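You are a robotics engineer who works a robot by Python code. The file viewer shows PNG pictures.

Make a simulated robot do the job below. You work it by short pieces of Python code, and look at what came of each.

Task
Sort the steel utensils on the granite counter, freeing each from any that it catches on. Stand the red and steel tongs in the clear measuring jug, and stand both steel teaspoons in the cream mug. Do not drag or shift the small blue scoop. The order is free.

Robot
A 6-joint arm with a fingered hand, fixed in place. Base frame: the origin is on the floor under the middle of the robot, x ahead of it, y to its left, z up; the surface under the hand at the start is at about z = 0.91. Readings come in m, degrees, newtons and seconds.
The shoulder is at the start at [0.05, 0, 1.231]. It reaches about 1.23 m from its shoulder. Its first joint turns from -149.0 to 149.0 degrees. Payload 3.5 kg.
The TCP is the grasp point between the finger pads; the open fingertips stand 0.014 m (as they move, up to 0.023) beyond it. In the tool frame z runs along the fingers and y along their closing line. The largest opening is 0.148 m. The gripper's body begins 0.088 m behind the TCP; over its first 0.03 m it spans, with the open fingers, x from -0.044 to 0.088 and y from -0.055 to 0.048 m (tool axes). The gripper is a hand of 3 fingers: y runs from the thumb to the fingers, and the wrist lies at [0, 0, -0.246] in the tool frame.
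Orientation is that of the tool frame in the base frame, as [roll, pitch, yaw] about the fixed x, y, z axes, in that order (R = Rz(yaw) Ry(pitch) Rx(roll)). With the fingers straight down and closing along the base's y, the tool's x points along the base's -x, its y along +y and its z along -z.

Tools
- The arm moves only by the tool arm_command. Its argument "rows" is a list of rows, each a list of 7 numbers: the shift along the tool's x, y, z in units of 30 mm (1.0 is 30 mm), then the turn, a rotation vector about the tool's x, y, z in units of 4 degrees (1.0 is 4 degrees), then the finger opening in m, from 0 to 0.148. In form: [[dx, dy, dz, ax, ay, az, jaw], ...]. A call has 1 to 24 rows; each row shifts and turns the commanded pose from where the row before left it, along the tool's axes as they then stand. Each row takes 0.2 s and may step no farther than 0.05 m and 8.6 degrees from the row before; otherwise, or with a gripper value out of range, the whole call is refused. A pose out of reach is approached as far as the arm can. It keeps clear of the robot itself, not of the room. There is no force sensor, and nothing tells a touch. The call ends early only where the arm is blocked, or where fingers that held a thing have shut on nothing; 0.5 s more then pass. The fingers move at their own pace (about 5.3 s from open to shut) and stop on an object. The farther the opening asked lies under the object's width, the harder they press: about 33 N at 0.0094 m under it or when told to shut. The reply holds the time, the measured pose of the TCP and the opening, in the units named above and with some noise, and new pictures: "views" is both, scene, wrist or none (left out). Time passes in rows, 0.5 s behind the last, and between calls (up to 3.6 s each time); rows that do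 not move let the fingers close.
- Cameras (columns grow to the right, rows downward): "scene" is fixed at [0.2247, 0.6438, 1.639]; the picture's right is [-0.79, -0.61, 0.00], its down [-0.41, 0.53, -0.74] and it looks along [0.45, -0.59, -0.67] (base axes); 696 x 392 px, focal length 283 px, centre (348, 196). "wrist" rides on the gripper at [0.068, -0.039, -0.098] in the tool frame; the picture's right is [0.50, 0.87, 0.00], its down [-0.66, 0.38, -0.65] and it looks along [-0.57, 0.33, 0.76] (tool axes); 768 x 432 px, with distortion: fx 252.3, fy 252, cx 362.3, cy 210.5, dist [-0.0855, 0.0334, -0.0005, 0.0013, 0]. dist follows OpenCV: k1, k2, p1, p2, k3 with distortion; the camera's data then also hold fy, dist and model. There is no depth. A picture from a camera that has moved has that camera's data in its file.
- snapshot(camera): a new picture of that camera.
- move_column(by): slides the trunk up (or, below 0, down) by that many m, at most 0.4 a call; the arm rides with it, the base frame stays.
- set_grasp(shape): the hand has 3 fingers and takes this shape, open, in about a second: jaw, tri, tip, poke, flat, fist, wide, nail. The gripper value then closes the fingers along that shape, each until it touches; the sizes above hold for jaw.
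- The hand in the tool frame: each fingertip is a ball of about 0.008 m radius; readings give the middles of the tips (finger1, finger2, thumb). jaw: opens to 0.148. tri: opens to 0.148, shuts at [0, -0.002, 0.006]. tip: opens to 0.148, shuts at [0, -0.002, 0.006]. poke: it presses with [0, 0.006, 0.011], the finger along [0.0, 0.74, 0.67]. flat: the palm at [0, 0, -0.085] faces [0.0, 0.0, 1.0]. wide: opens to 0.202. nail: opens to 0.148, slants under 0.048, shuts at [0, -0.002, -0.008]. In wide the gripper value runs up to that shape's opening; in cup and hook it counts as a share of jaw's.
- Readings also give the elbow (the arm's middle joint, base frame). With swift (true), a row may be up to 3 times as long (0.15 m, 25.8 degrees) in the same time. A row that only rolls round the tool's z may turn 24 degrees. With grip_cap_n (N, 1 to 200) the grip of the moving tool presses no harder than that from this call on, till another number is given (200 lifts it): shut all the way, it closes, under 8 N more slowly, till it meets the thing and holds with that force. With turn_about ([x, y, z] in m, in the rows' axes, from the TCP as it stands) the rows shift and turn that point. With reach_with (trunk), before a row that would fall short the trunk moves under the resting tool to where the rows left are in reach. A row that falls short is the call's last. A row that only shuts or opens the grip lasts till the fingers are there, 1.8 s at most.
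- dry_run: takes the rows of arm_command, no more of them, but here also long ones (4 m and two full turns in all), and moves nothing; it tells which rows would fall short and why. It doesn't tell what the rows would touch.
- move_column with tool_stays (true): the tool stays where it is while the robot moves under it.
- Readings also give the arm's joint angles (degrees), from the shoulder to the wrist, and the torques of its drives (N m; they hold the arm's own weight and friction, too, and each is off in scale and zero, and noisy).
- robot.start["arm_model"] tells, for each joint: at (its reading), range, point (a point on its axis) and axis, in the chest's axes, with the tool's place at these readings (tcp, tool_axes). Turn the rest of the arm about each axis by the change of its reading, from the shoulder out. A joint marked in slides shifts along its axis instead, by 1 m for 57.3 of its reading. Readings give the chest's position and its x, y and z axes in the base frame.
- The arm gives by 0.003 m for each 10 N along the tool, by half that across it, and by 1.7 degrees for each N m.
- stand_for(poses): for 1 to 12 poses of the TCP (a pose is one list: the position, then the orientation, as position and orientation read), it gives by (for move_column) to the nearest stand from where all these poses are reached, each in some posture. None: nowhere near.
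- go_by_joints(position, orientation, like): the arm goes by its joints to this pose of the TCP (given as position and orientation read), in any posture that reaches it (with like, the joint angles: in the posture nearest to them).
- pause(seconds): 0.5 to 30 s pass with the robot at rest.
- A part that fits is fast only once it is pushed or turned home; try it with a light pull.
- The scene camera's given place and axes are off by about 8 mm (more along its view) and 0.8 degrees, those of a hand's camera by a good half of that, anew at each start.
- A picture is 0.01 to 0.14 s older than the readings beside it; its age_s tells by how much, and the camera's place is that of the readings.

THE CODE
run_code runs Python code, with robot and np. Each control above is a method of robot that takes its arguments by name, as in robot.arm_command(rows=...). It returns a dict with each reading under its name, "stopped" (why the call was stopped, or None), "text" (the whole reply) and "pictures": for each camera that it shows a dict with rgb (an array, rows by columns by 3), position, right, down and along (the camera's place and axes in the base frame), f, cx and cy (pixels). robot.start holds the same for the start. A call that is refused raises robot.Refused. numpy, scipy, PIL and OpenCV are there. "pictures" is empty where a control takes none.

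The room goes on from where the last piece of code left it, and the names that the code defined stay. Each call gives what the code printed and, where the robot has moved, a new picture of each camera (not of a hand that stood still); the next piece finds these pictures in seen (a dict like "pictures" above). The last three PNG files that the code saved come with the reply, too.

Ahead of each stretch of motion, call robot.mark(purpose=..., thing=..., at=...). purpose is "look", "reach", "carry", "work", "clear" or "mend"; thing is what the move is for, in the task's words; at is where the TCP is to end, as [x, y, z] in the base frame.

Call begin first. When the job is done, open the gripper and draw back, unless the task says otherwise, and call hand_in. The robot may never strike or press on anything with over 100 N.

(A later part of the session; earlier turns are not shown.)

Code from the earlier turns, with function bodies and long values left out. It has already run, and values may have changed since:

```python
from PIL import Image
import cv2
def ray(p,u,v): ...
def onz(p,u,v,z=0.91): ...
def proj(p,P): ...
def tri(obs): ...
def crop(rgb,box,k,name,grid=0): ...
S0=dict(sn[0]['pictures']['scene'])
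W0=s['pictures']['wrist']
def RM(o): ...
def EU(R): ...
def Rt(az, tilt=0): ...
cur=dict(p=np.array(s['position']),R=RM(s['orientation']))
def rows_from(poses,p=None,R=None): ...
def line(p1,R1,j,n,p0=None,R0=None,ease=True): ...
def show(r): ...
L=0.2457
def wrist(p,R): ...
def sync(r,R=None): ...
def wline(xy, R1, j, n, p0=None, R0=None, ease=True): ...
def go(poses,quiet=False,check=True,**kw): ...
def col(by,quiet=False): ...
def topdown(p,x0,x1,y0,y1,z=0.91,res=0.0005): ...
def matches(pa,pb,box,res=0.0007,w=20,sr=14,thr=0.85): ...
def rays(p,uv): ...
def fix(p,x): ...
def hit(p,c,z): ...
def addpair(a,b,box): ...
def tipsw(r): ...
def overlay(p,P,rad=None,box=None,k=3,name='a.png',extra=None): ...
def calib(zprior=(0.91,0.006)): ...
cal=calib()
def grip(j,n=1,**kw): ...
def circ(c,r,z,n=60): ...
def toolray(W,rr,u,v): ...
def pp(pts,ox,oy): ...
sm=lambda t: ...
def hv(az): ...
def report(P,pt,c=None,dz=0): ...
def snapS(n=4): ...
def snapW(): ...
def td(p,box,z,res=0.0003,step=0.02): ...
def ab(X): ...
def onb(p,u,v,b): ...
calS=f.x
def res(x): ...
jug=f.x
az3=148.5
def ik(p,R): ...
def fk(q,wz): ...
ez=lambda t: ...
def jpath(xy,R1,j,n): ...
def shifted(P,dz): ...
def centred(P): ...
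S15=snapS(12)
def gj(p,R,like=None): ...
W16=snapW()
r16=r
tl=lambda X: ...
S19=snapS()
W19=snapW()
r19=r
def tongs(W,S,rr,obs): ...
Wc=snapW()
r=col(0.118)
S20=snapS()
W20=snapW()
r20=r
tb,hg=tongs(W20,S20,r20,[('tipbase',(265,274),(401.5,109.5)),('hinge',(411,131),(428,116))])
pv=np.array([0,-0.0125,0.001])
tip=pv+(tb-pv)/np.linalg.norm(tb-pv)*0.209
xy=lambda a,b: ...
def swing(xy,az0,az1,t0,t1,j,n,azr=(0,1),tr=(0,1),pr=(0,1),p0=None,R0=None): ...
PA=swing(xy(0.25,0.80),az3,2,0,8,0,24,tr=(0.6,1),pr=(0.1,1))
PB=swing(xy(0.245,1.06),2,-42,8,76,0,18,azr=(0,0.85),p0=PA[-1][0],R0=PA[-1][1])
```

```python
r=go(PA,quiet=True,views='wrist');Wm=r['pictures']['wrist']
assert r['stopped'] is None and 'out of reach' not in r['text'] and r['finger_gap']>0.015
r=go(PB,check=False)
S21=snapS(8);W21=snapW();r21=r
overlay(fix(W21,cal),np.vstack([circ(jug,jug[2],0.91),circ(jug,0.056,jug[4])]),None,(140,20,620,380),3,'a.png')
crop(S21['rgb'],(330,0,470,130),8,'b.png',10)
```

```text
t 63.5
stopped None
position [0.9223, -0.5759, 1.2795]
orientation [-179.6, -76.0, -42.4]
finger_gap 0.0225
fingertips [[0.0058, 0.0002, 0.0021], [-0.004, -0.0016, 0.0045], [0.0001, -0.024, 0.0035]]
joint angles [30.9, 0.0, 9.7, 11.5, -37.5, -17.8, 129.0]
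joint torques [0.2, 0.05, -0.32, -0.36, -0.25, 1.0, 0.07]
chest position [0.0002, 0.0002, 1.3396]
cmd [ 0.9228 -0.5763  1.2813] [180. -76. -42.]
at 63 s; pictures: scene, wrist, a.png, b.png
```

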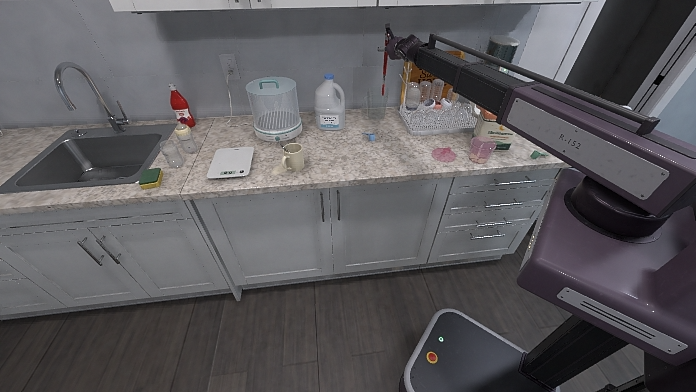

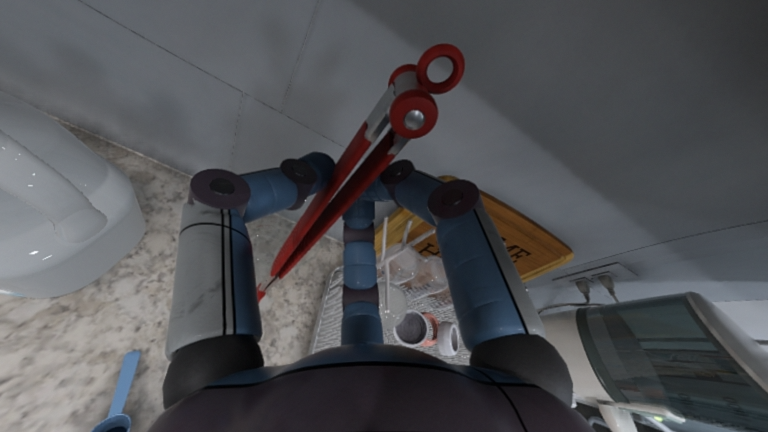

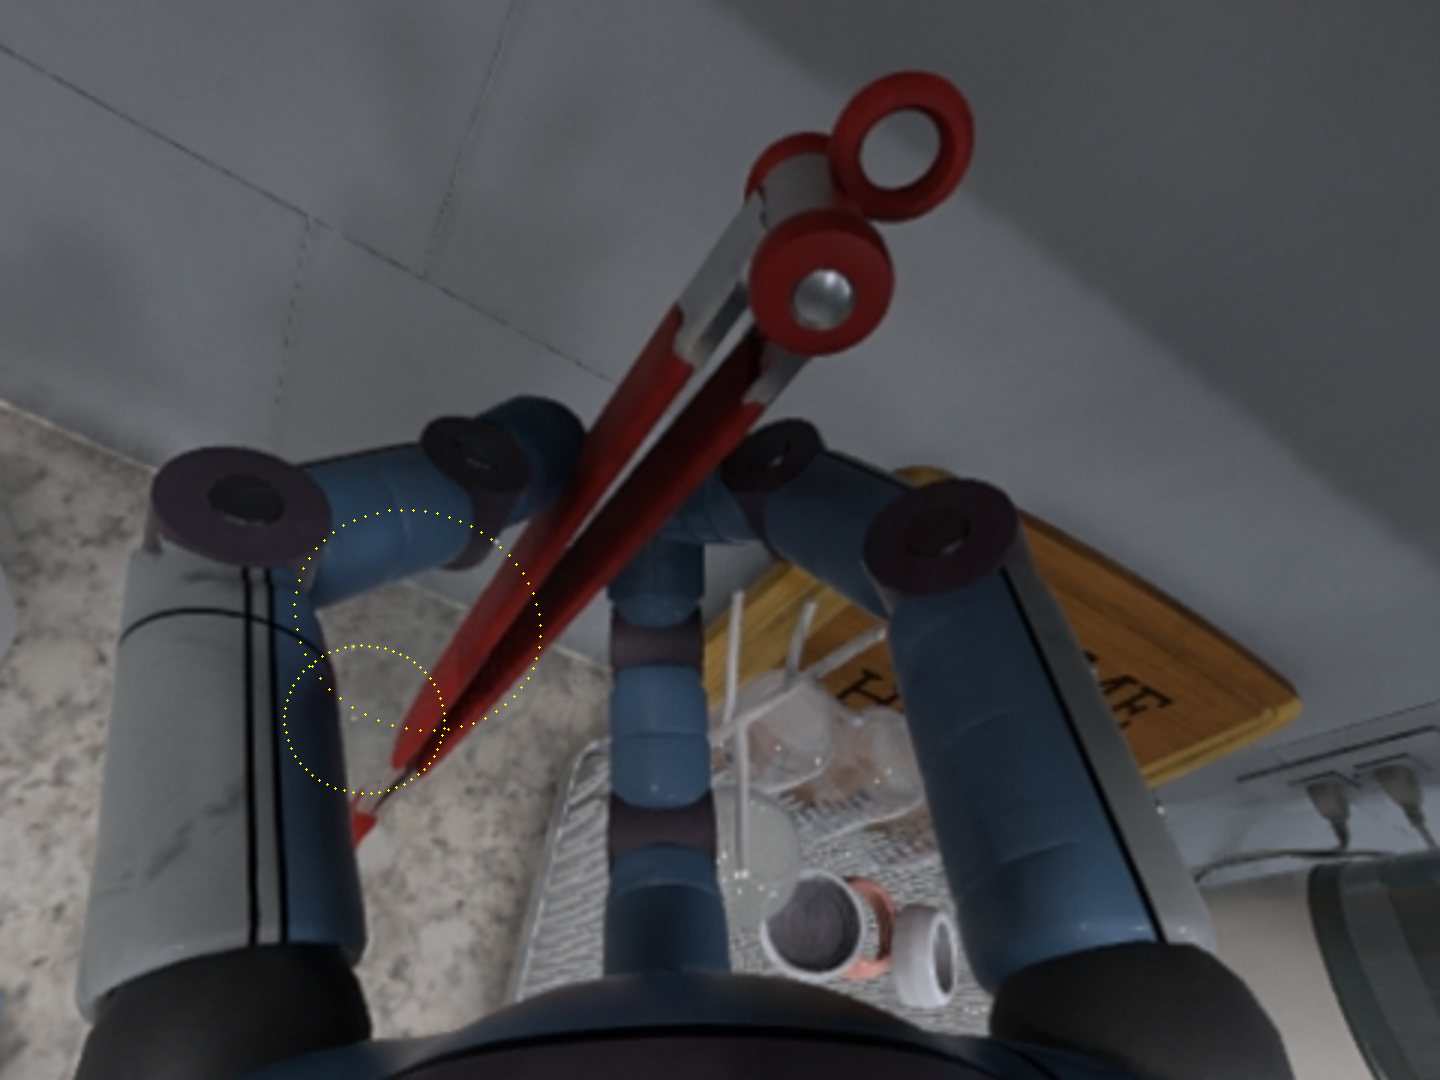

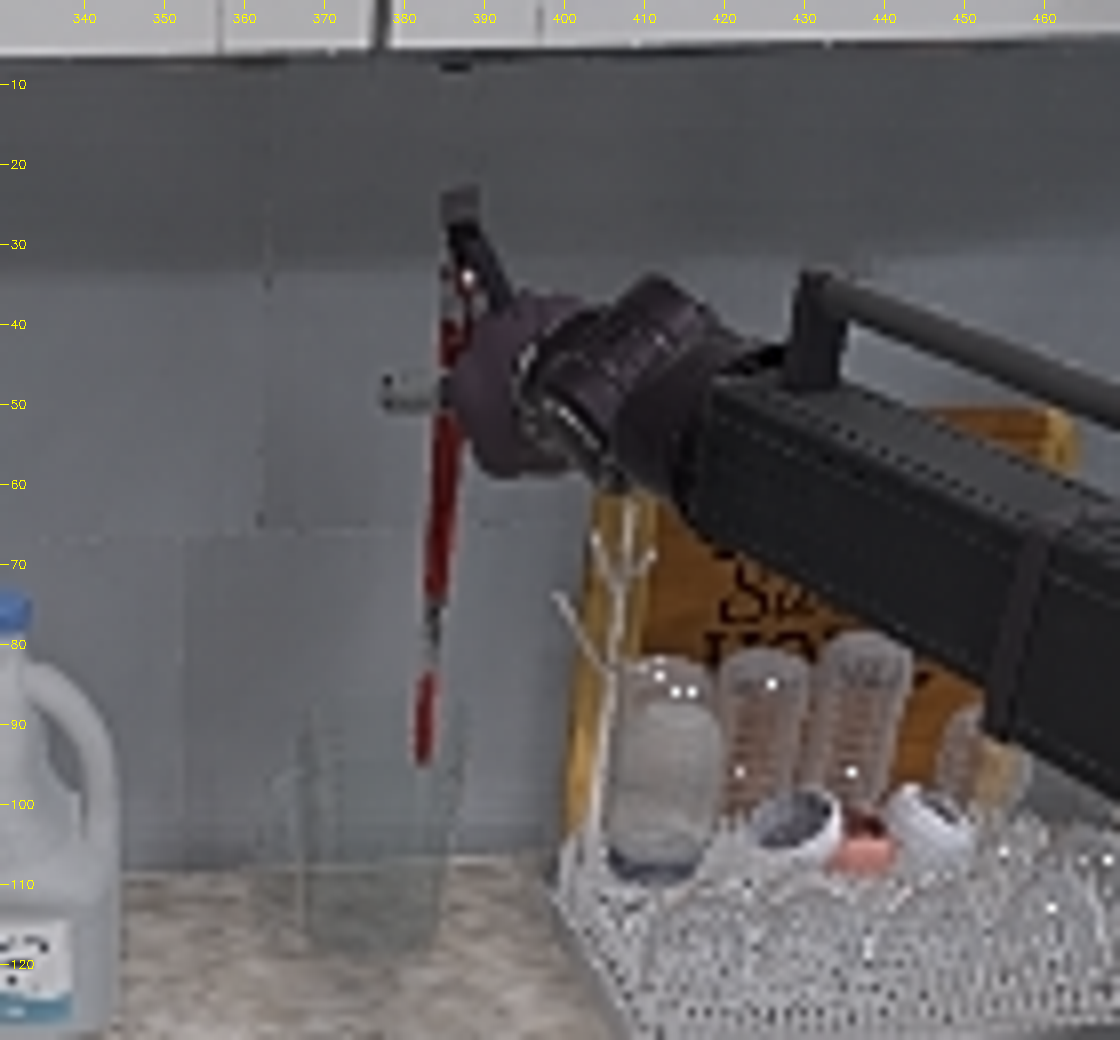

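```python
tb,hg=tongs(W21,S21,r21,[('tipbase',(260.5,290),(382.8,84)),('hinge',(414,119),(388,34))])
tip=pv+(tb-pv)/np.linalg.norm(tb-pv)*(np.linalg.norm(tb-pv)+0.049);R=RM(r21['orientation']);X=r21['position']+R@tip
print('tip',tip,np.degrees(np.arctan2(tip[2],-tip[0])),ab(X),proj(fix(S21,calS),X))
ws=[snapW() for i in range(12)];Wa=fix(W21,cal);g=np.mean([w['rgb'] for w in ws],0)
gr=cv2.GaussianBlur(g[...,1]-0.5*(g[...,0]+g[...,2]),(0,0),0.8)
q=dict(Wa);q['rgb']=np.repeat(np.clip(128+(gr-2)*22,0,255)[...,None],3,2)
J=np.vstack([circ(jug,jug[2],0.91),circ(jug,0.056,jug[4])])
overlay(q,J,None,(220,170,350,320),7,'a.png')
q['rgb']=(g-90)*3+128;overlay(q,J,None,(220,170,350,320),7,'b.png')
```

```text
tipbase [ 0.9201 -0.5503  1.1255] [0.0017, 0.0017] tool [-0.154  -0.0173  0.0191]
hinge [ 0.9124 -0.5467  1.3403] [0.0009, 0.0009] tool [ 0.0524 -0.0152 -0.0408]
tip [-0.2027 -0.0188  0.0248] 6.96283833534119 [0.2628 1.0334 1.0769] [[382.408   94.5101]]
at 63 s; pictures: a.png, b.png
```

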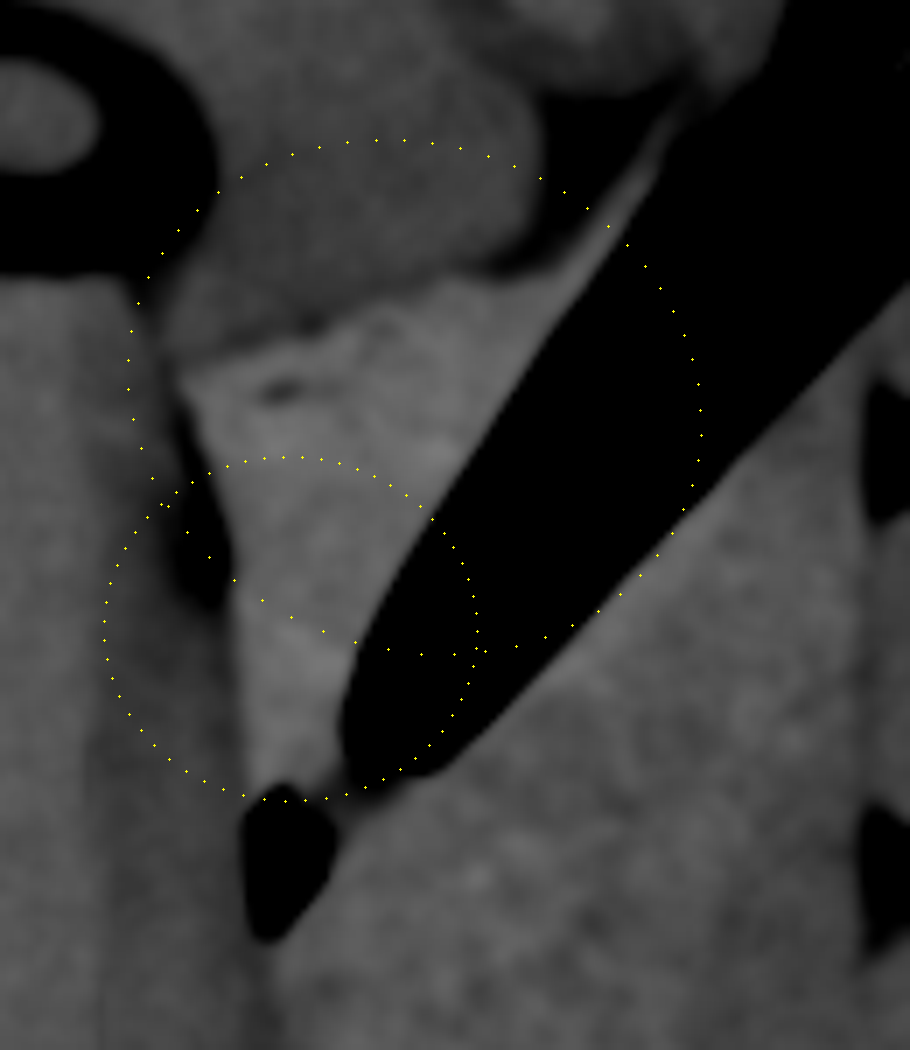

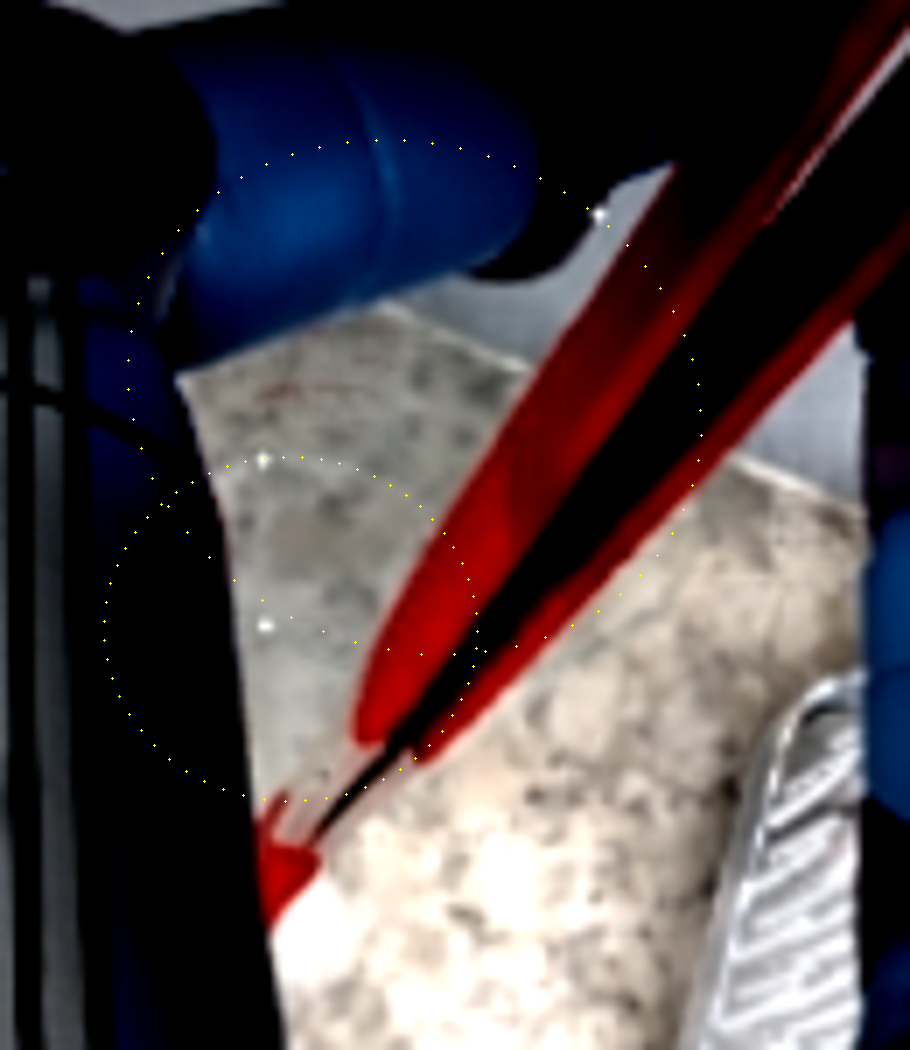

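```python
jc=xy(0.260,1.147)
tj=jc-(cur['R']@tip)[:2];print(ab(np.r_[tj,0]))
robot.mark(purpose='carry',thing='red and steel tongs',at=[tj[0],tj[1],1.12])
r=go(wline(tj,cur['R'],0,8),check=False)
assert r['stopped'] is None and 'out of reach' not in r['text']
S22=snapS(8);W22=snapW();r22=r
overlay(fix(W22,cal),J,None,(140,100,480,380),4,'a.png')
crop(S22['rgb'],(330,0,470,130),8,'b.png',10)
print(ab(r['position']+RM(r['orientation'])@tip))
```

```text
[0.2425 1.173  0.    ]
t 65.6
stopped None
position [1.0009, -0.6596, 1.2818]
orientation [-179.5, -76.0, -42.5]
finger_gap 0.0225
fingertips [[0.0058, 0.0002, 0.0021], [-0.004, -0.0016, 0.0045], [0.0001, -0.024, 0.0035]]
joint angles [32.9, 0.0, 12.9, 14.6, -32.4, -16.7, 123.6]
joint torques [0.14, 0.05, -0.22, -0.18, -0.12, 1.02, 0.07]
chest position [0.0002, 0.0001, 1.3396]
cmd [ 1.0009 -0.6579  1.2813] [180. -76. -42.]
[0.2593 1.1482 1.0792]
at 66 s; pictures: scene, wrist, a.png, b.png
```

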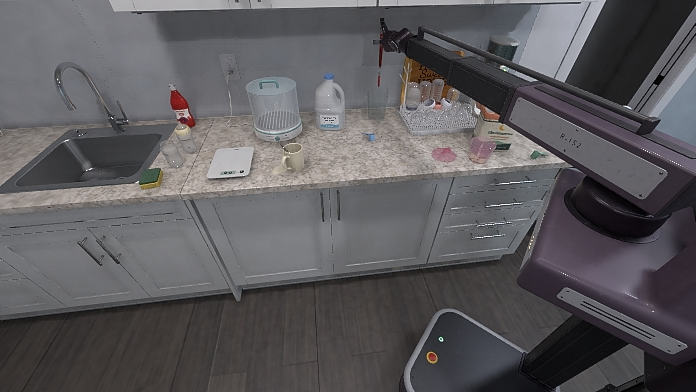

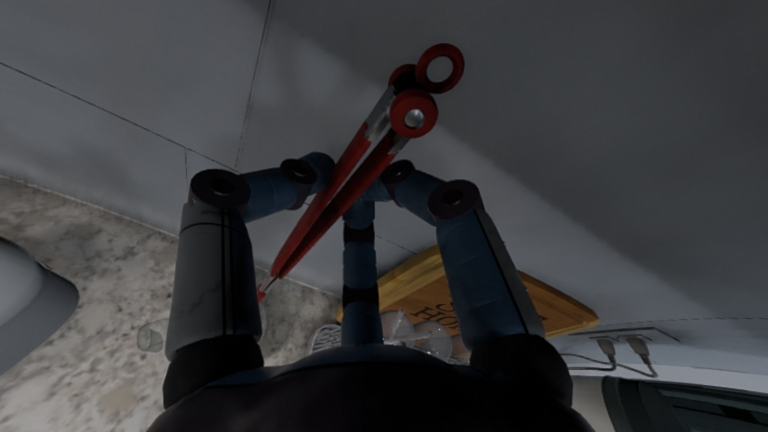

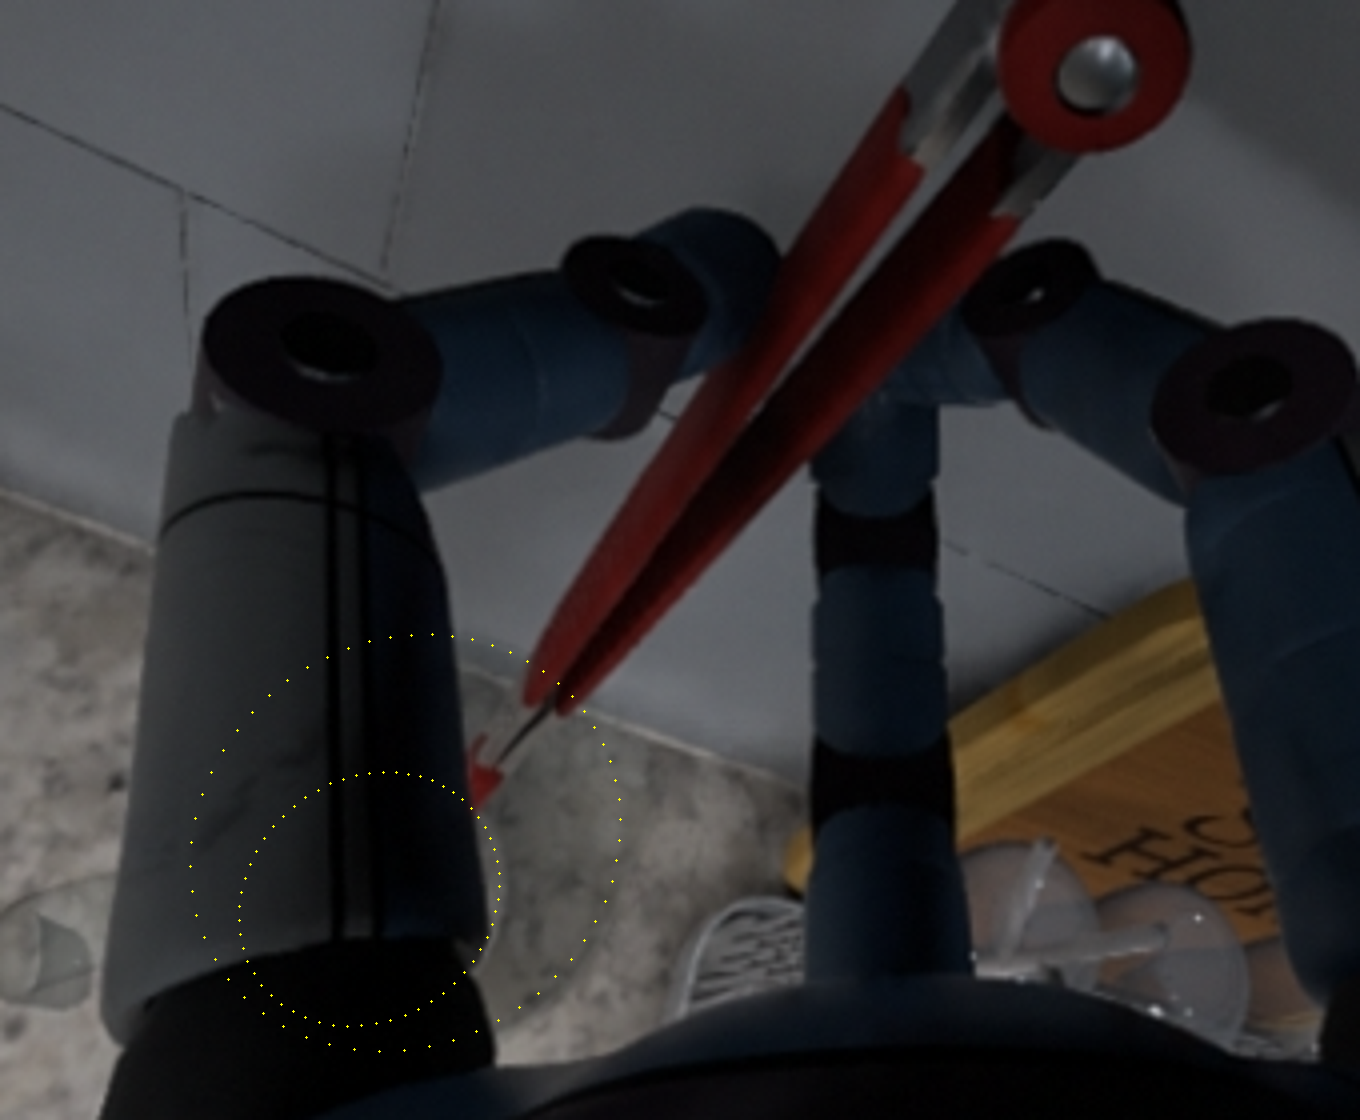

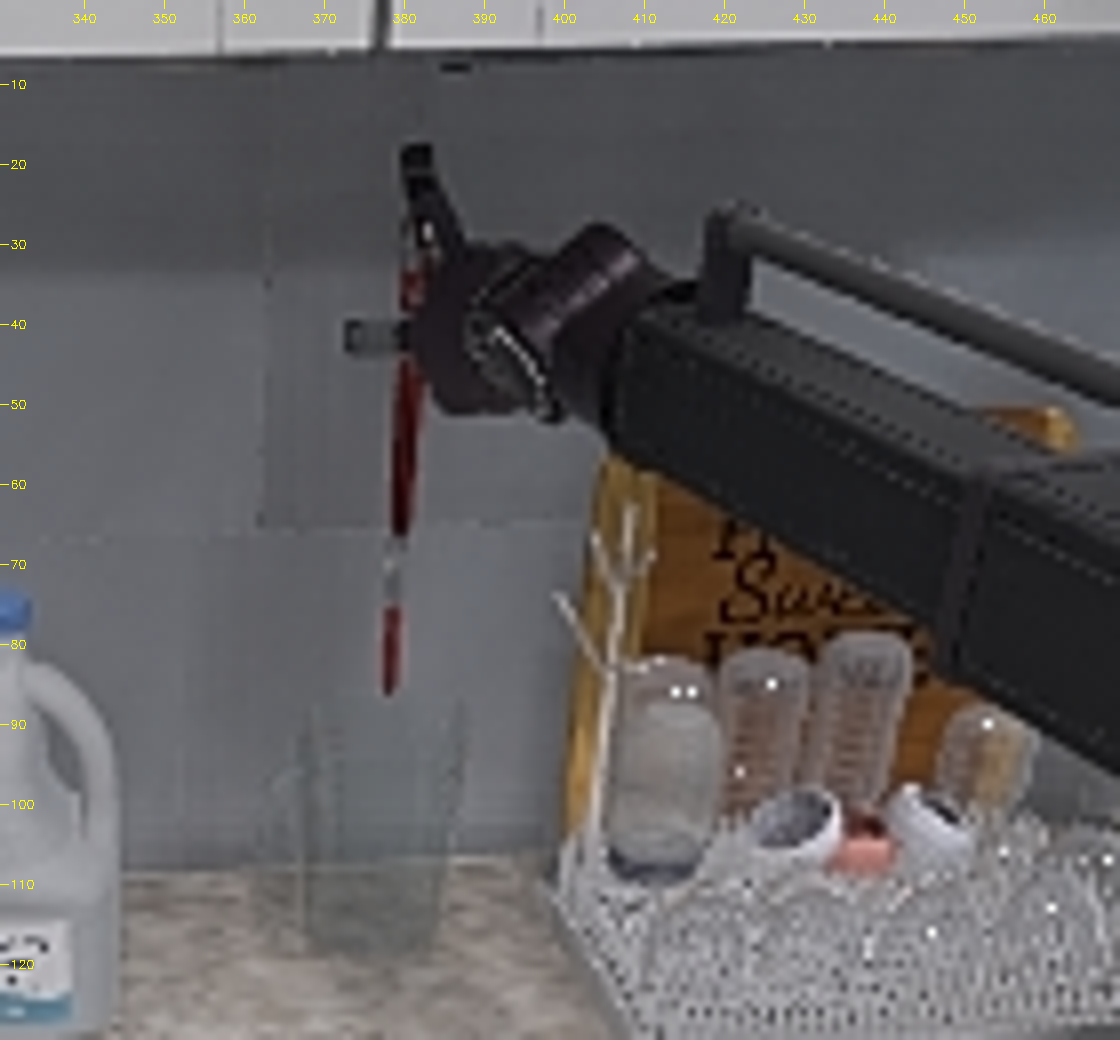

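```python
r=col(-0.133)
assert r['stopped'] is None
Rj=Rt(-42,71);tj=jc-(Rj@tip)[:2]
r=go(wline(tj,Rj,0,5),check=False)
S23=snapS(12);W23=snapW();r23=r
overlay(fix(W23,cal),J,None,(100,20,520,420),3,'a.png')
overlay(fix(S23,calS),np.vstack([J,[*jc,0.91]]),None,(340,55,430,130),12,'b.png')
print(ab(r['position']+RM(r['orientation'])@tip),ab(np.array(r['position'])))
```

```text
t 67.7
stopped None
position [1.0004, -0.6591, 1.1478]
orientation [-179.4, -75.9, -42.5]
finger_gap 0.0225
fingertips [[0.0058, 0.0002, 0.0021], [-0.004, -0.0016, 0.0045], [0.0001, -0.024, 0.0035]]
joint angles [32.9, 0.0, 12.9, 14.6, -32.2, -16.7, 123.5]
joint torques [0.36, 0.04, 0.27, 0.31, -0.07, 0.9, 0.01]
chest position [-0.0001, -0.0003, 1.2075]
cmd [ 1.0009 -0.6579  1.1483]
t 69.1
stopped None
position [1.014, -0.6693, 1.1274]
orientation [-179.4, -70.9, -42.5]
finger_gap 0.0225
fingertips [[0.0058, 0.0002, 0.0021], [-0.004, -0.0016, 0.0045], [0.0001, -0.024, 0.0035]]
joint angles [33.0, 0.0, 13.6, 15.3, -24.2, -21.0, 115.9]
joint torques [0.18, 0.05, 0.36, 0.37, -0.11, 0.97, 0.02]
chest position [-0.0001, -0.0003, 1.2076]
cmd [ 1.014  -0.6697  1.1277] [-180.  -71.  -42.]
[0.2609 1.1464 0.9278] [0.2437 1.1903 1.1274]
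at 69 s; pictures: scene, wrist, a.png, b.png
```

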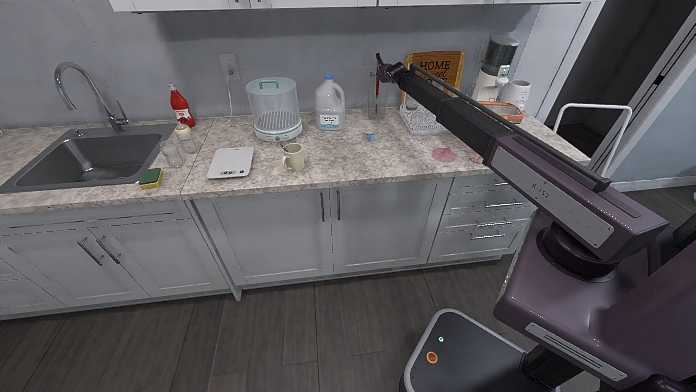

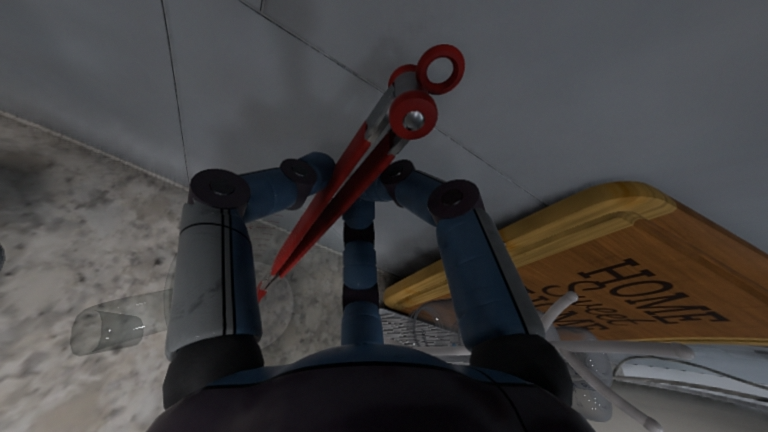

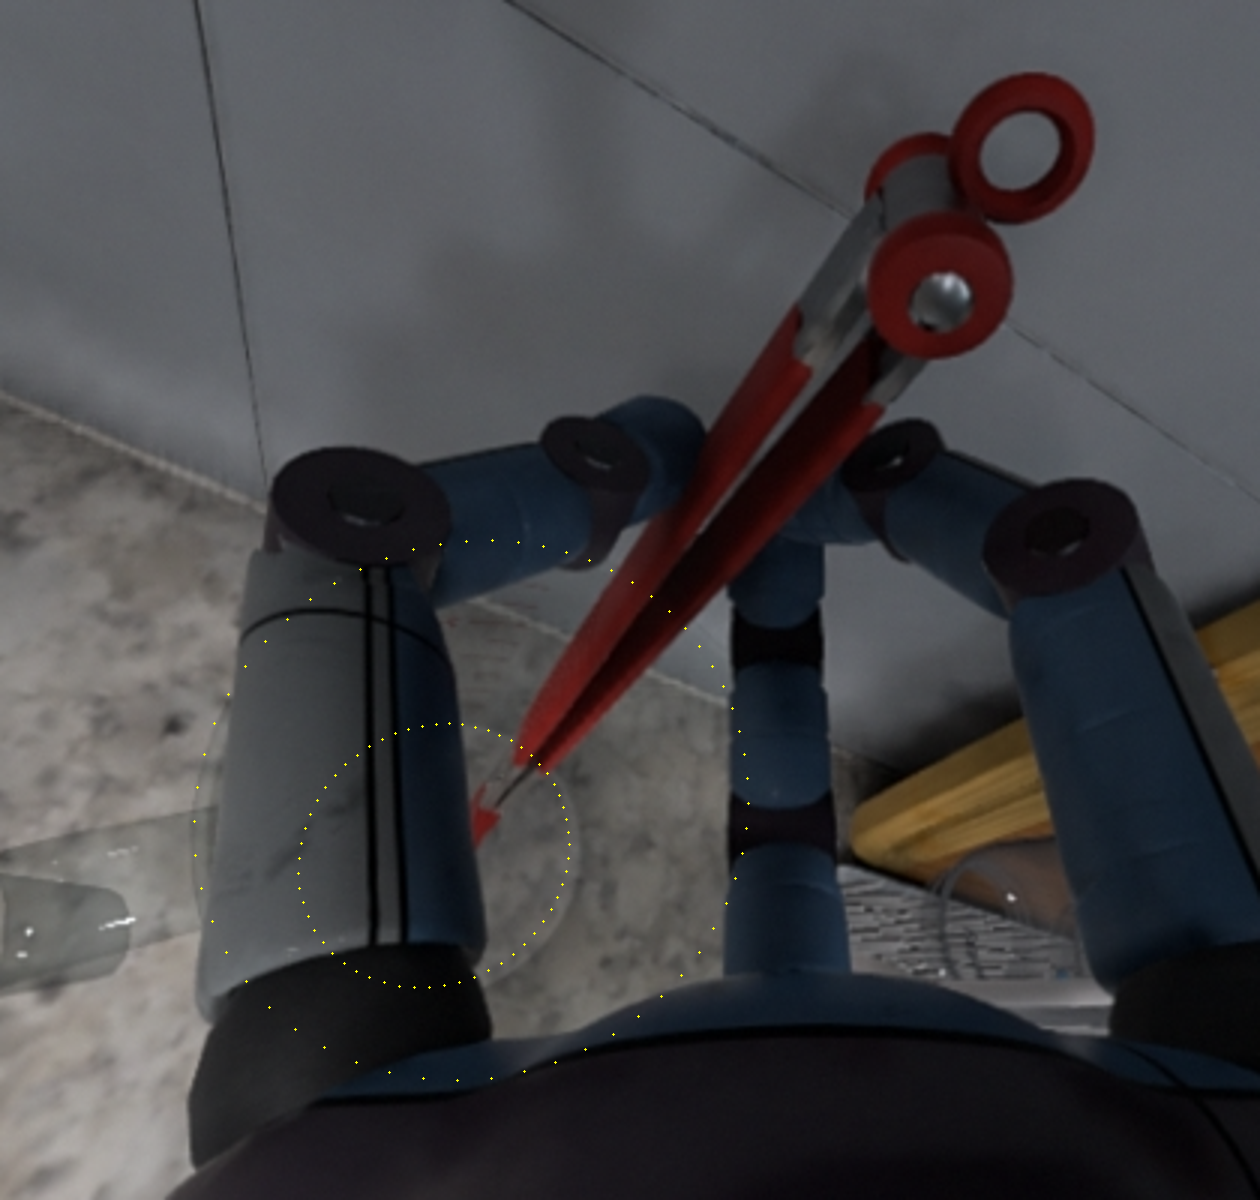

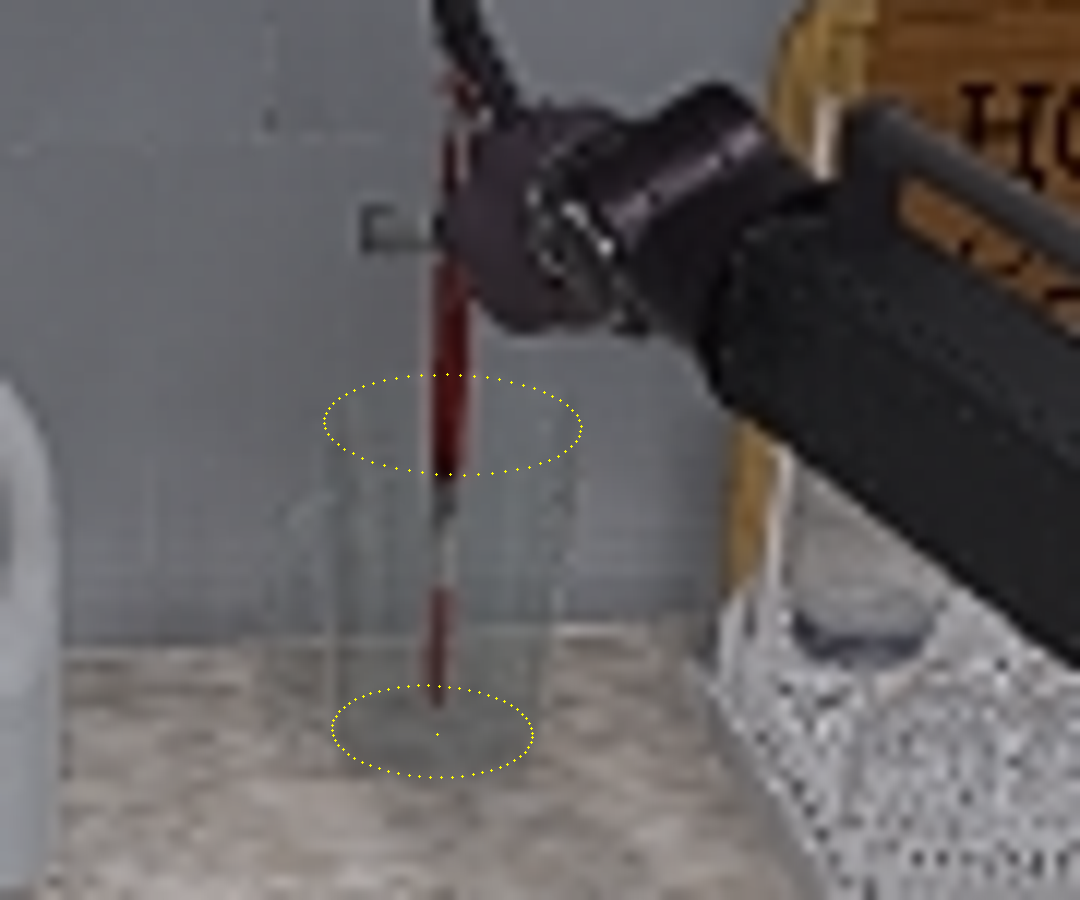

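```python
r=col(-0.008)
robot.mark(purpose='clear',thing='red and steel tongs',at=list(cur['p']))
r=grip(0.062,1)
S24=snapS(12);W24=snapW();r24=r
overlay(fix(W24,cal),J,None,(100,20,520,420),3,'a.png')
overlay(fix(S24,calS),np.vstack([J,[*jc,0.91]]),None,(340,55,430,130),12,'b.png')
```

```text
t 69.8
stopped None
position [1.014, -0.669, 1.1202]
orientation [-179.1, -71.1, -42.7]
finger_gap 0.0225
fingertips [[0.0051, -0.0017, 0.0026], [-0.004, -0.0016, 0.0045], [0.0001, -0.024, 0.0035]]
joint angles [33.0, 0.0, 13.6, 15.3, -24.2, -20.9, 115.9]
joint torques [0.31, 0.05, -0.15, -0.13, 0.09, -0.26, -0.09]
chest position [-0.0006, 0.0008, 1.1995]
cmd [ 1.014  -0.6697  1.1197]
t 71.9
stopped None
position [1.0148, -0.6698, 1.1182]
orientation [-179.4, -70.6, -42.6]
finger_gap 0.0623
fingertips [[0.0338, 0.0186, 0.0064], [-0.0348, 0.0206, 0.0057], [-0.0009, -0.04, 0.0059]]
joint angles [33.0, 0.0, 13.6, 15.3, -23.9, -21.2, 115.7]
joint torques [0.02, 0.05, -0.03, 0.22, -0.12, 0.8, 0.03]
chest position [0.0007, 0.0003, 1.1996]
cmd [ 1.014  -0.6697  1.1197] [-180.  -71.  -42.]
at 72 s; pictures: scene, wrist, a.png, b.png
```

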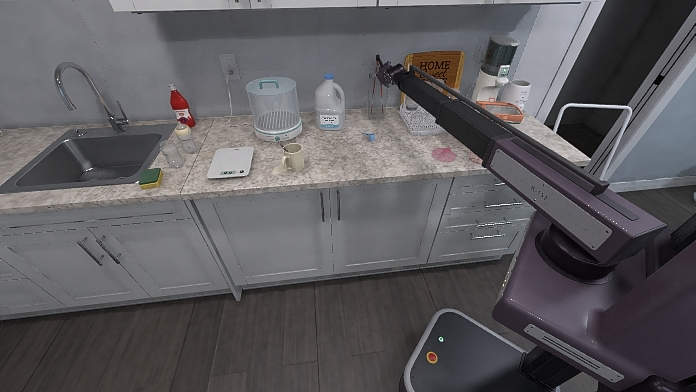

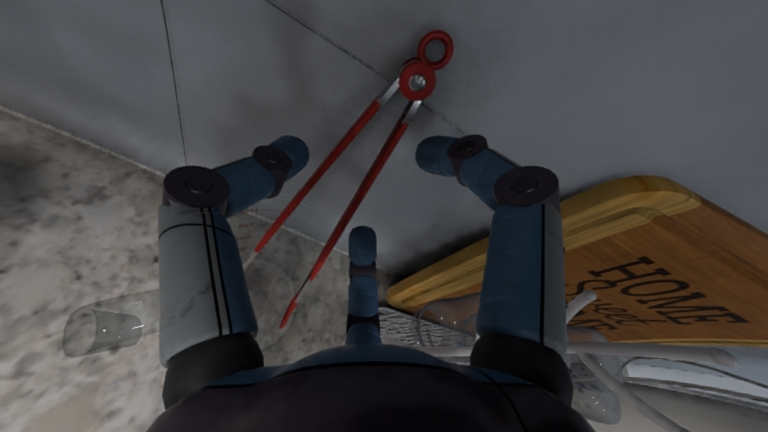

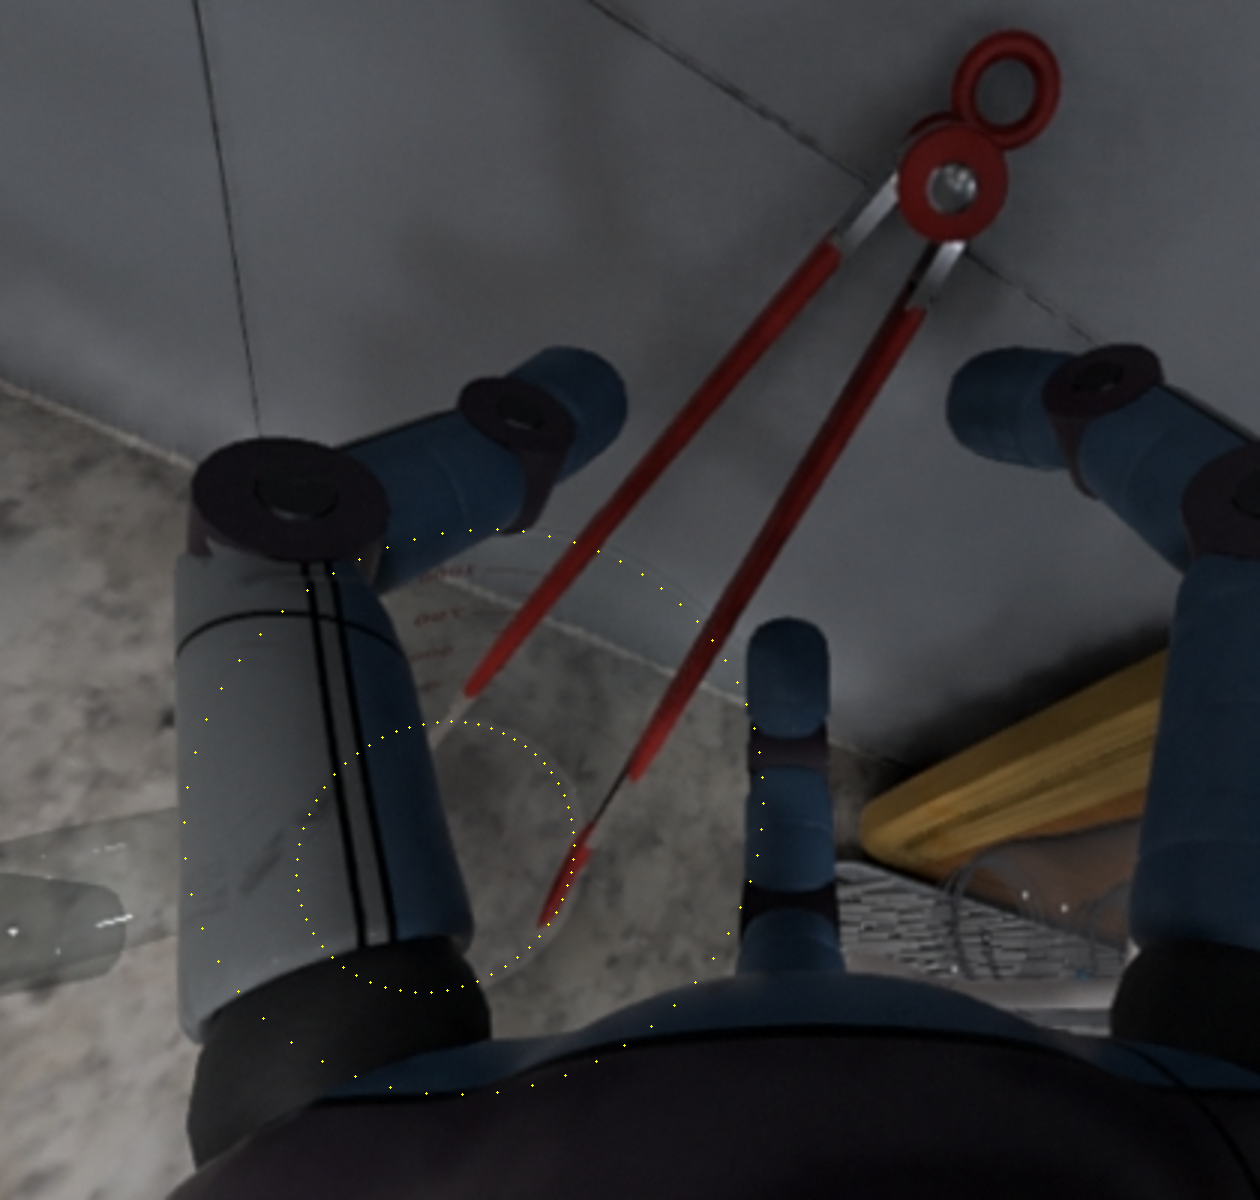

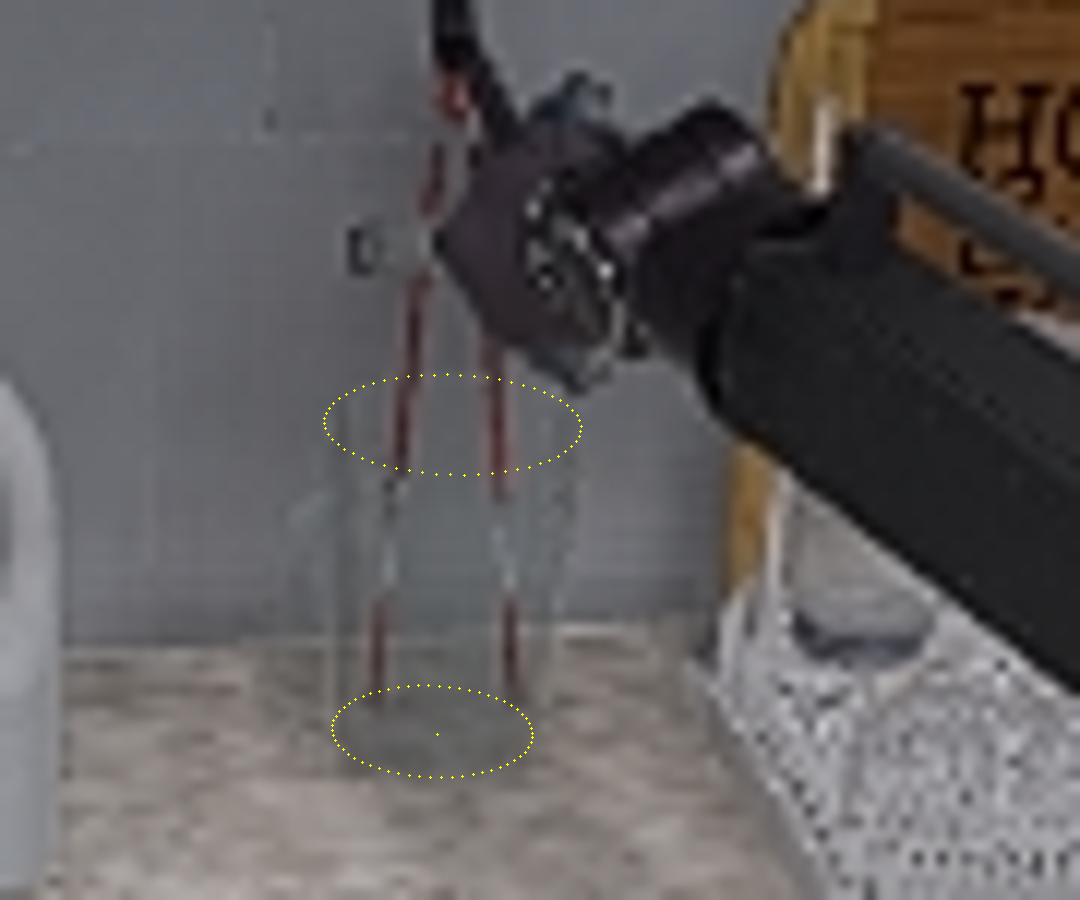

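```python
back=cur['p'][:2]-hv(-42)*0.24
P=swing(back,-42,-42,71,78,0.062,12,tr=(0,0.4))
P=[(q,Q,0.062 if i<6 else 0.148) for i,(q,Q,j) in enumerate(P)]
robot.mark(purpose='clear',thing='red and steel tongs',at=list(P[-1][0]))
r=go(P,check=False)
S25=snapS(12);W25=snapW()
crop(S25['rgb'],(255,40,455,180),8,'a.png',10)
```

```text
t 75.1
stopped None
position [0.8363, -0.5111, 1.1472]
orientation [179.3, -77.9, -41.3]
finger_gap 0.1474
fingertips [[0.0709, 0.0404, 0.0054], [-0.071, 0.0406, 0.0062], [0.0007, -0.0824, 0.0056]]
joint angles [29.9, 0.0, 6.7, 8.3, -44.5, -17.1, 135.6]
joint torques [0.02, 0.04, -0.15, 0.27, -0.15, 0.64, 0.02]
chest position [0.0007, 0.0004, 1.1992]
cmd [ 0.8356 -0.5091  1.1486] [180. -78. -42.]
at 75 s; pictures: scene, wrist, a.png
```

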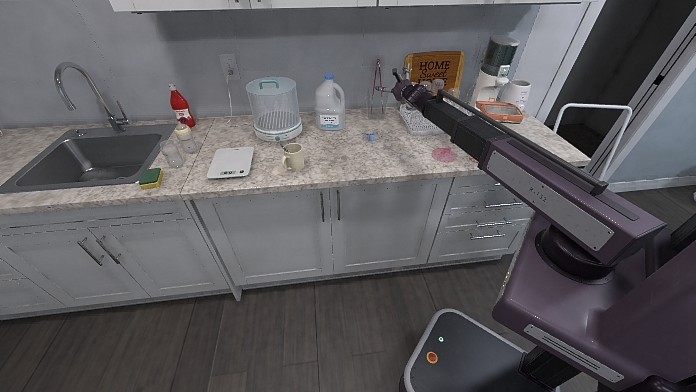

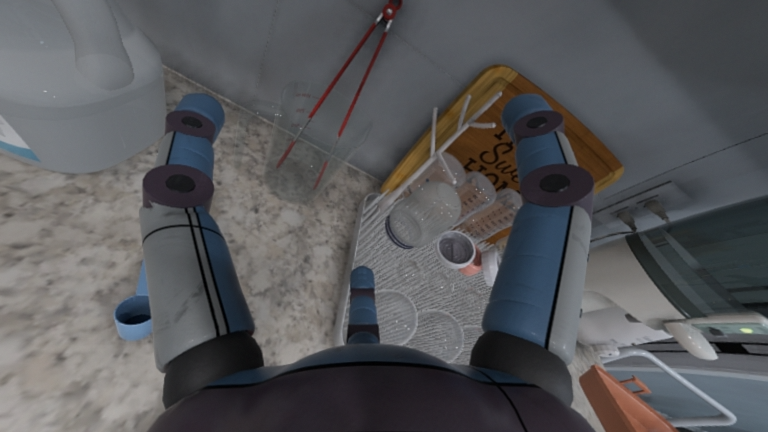

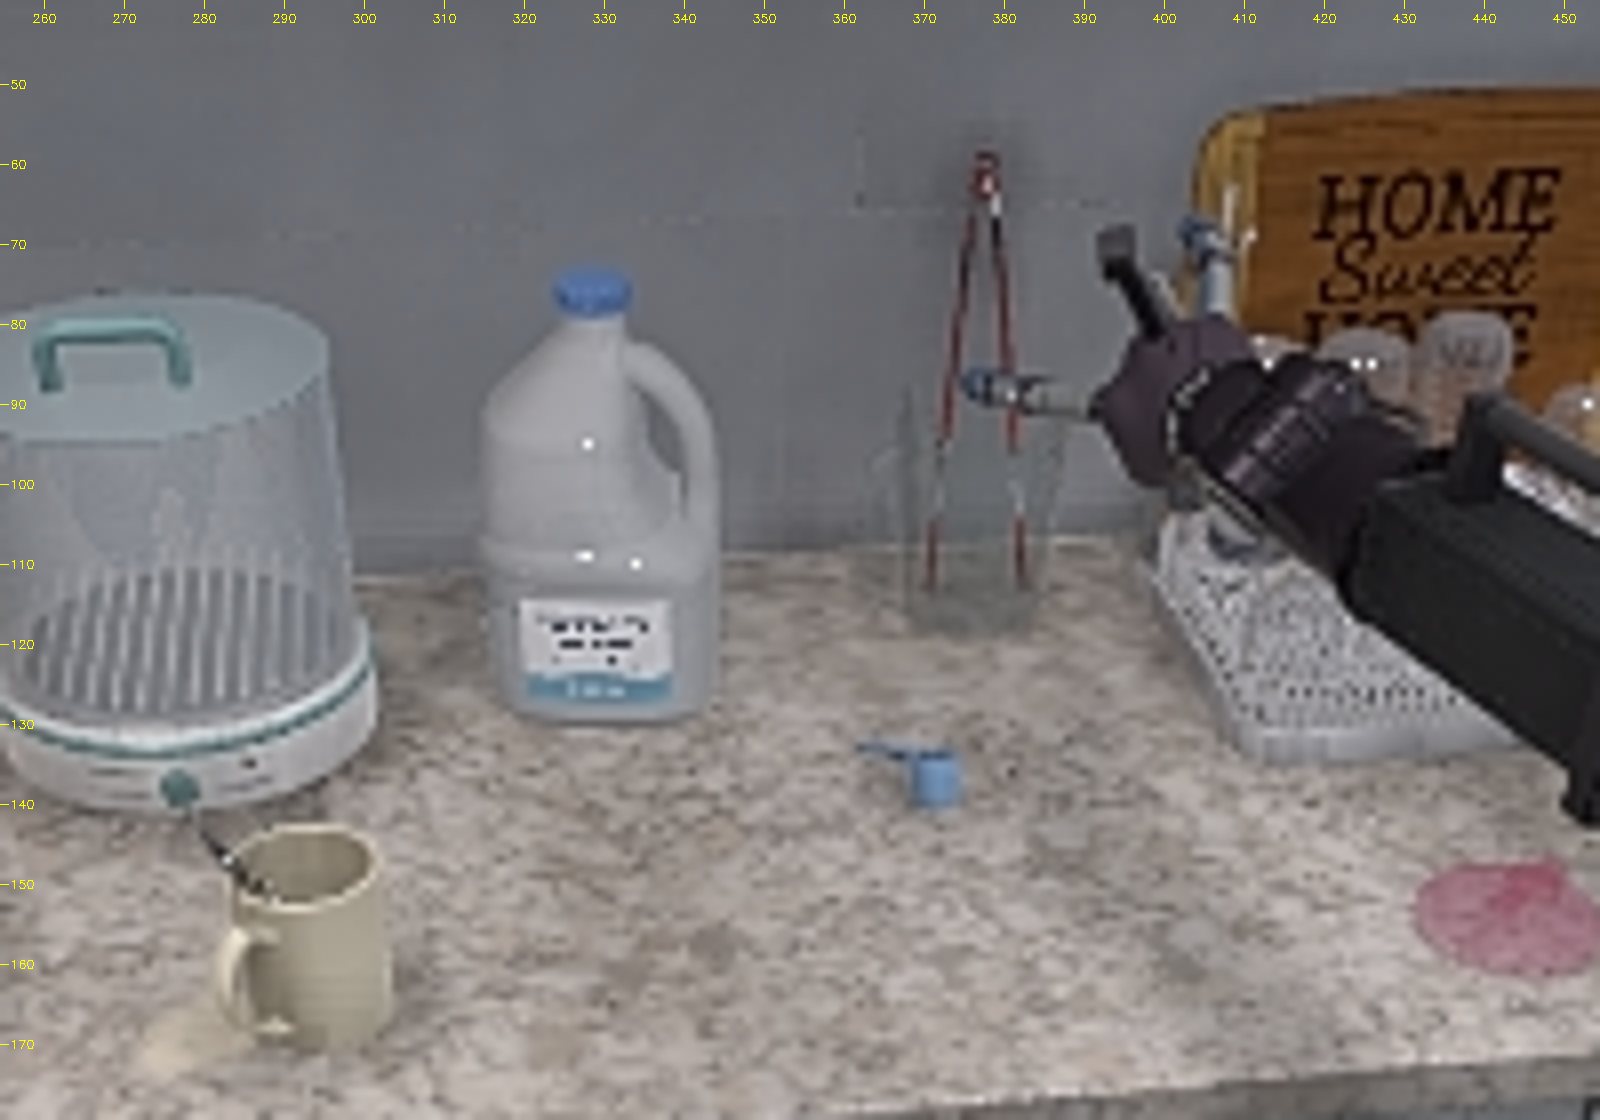

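```python
A,B=fix(W25,cal),fix(S25,calS)
ta=tri([(A,278,167),(B,371,113.3)])[0];tb_=tri([(A,315,190),(B,382.3,113)])[0];hh=tri([(A,389,12),(B,378,62.5)])[0]
print(ab(ta),ab(tb_),ab(hh),'lean',np.degrees(np.arccos((hh-(ta+tb_)/2)[2]/np.linalg.norm(hh-(ta+tb_)/2))))
print('scoop rim, start and now',tri([(fix(W0,cal),117,88),(A,134,311),(B,371.5,133.7)]))
a=S0['rgb'];b=S25['rgb']*a[120:190,200:330].mean()/S25['rgb'][120:190,200:330].mean()
d=np.abs(a-b)*4
Image.fromarray(np.clip(np.vstack([x[40:200,130:560] for x in (a,b,d)]),0,255).astype(np.uint8)).resize((1290,1440),Image.BICUBIC).save('a.png')
```

```text
[0.2884 1.1432 0.9274] [0.2249 1.1317 0.9301] [0.2473 1.2349 1.1628] lean 22.70011218392755
scoop rim, start and now (array([ 0.8747, -0.3981,  0.9411]), [0.0019, 0.0007, 0.0014])
at 75 s; pictures: a.png
```

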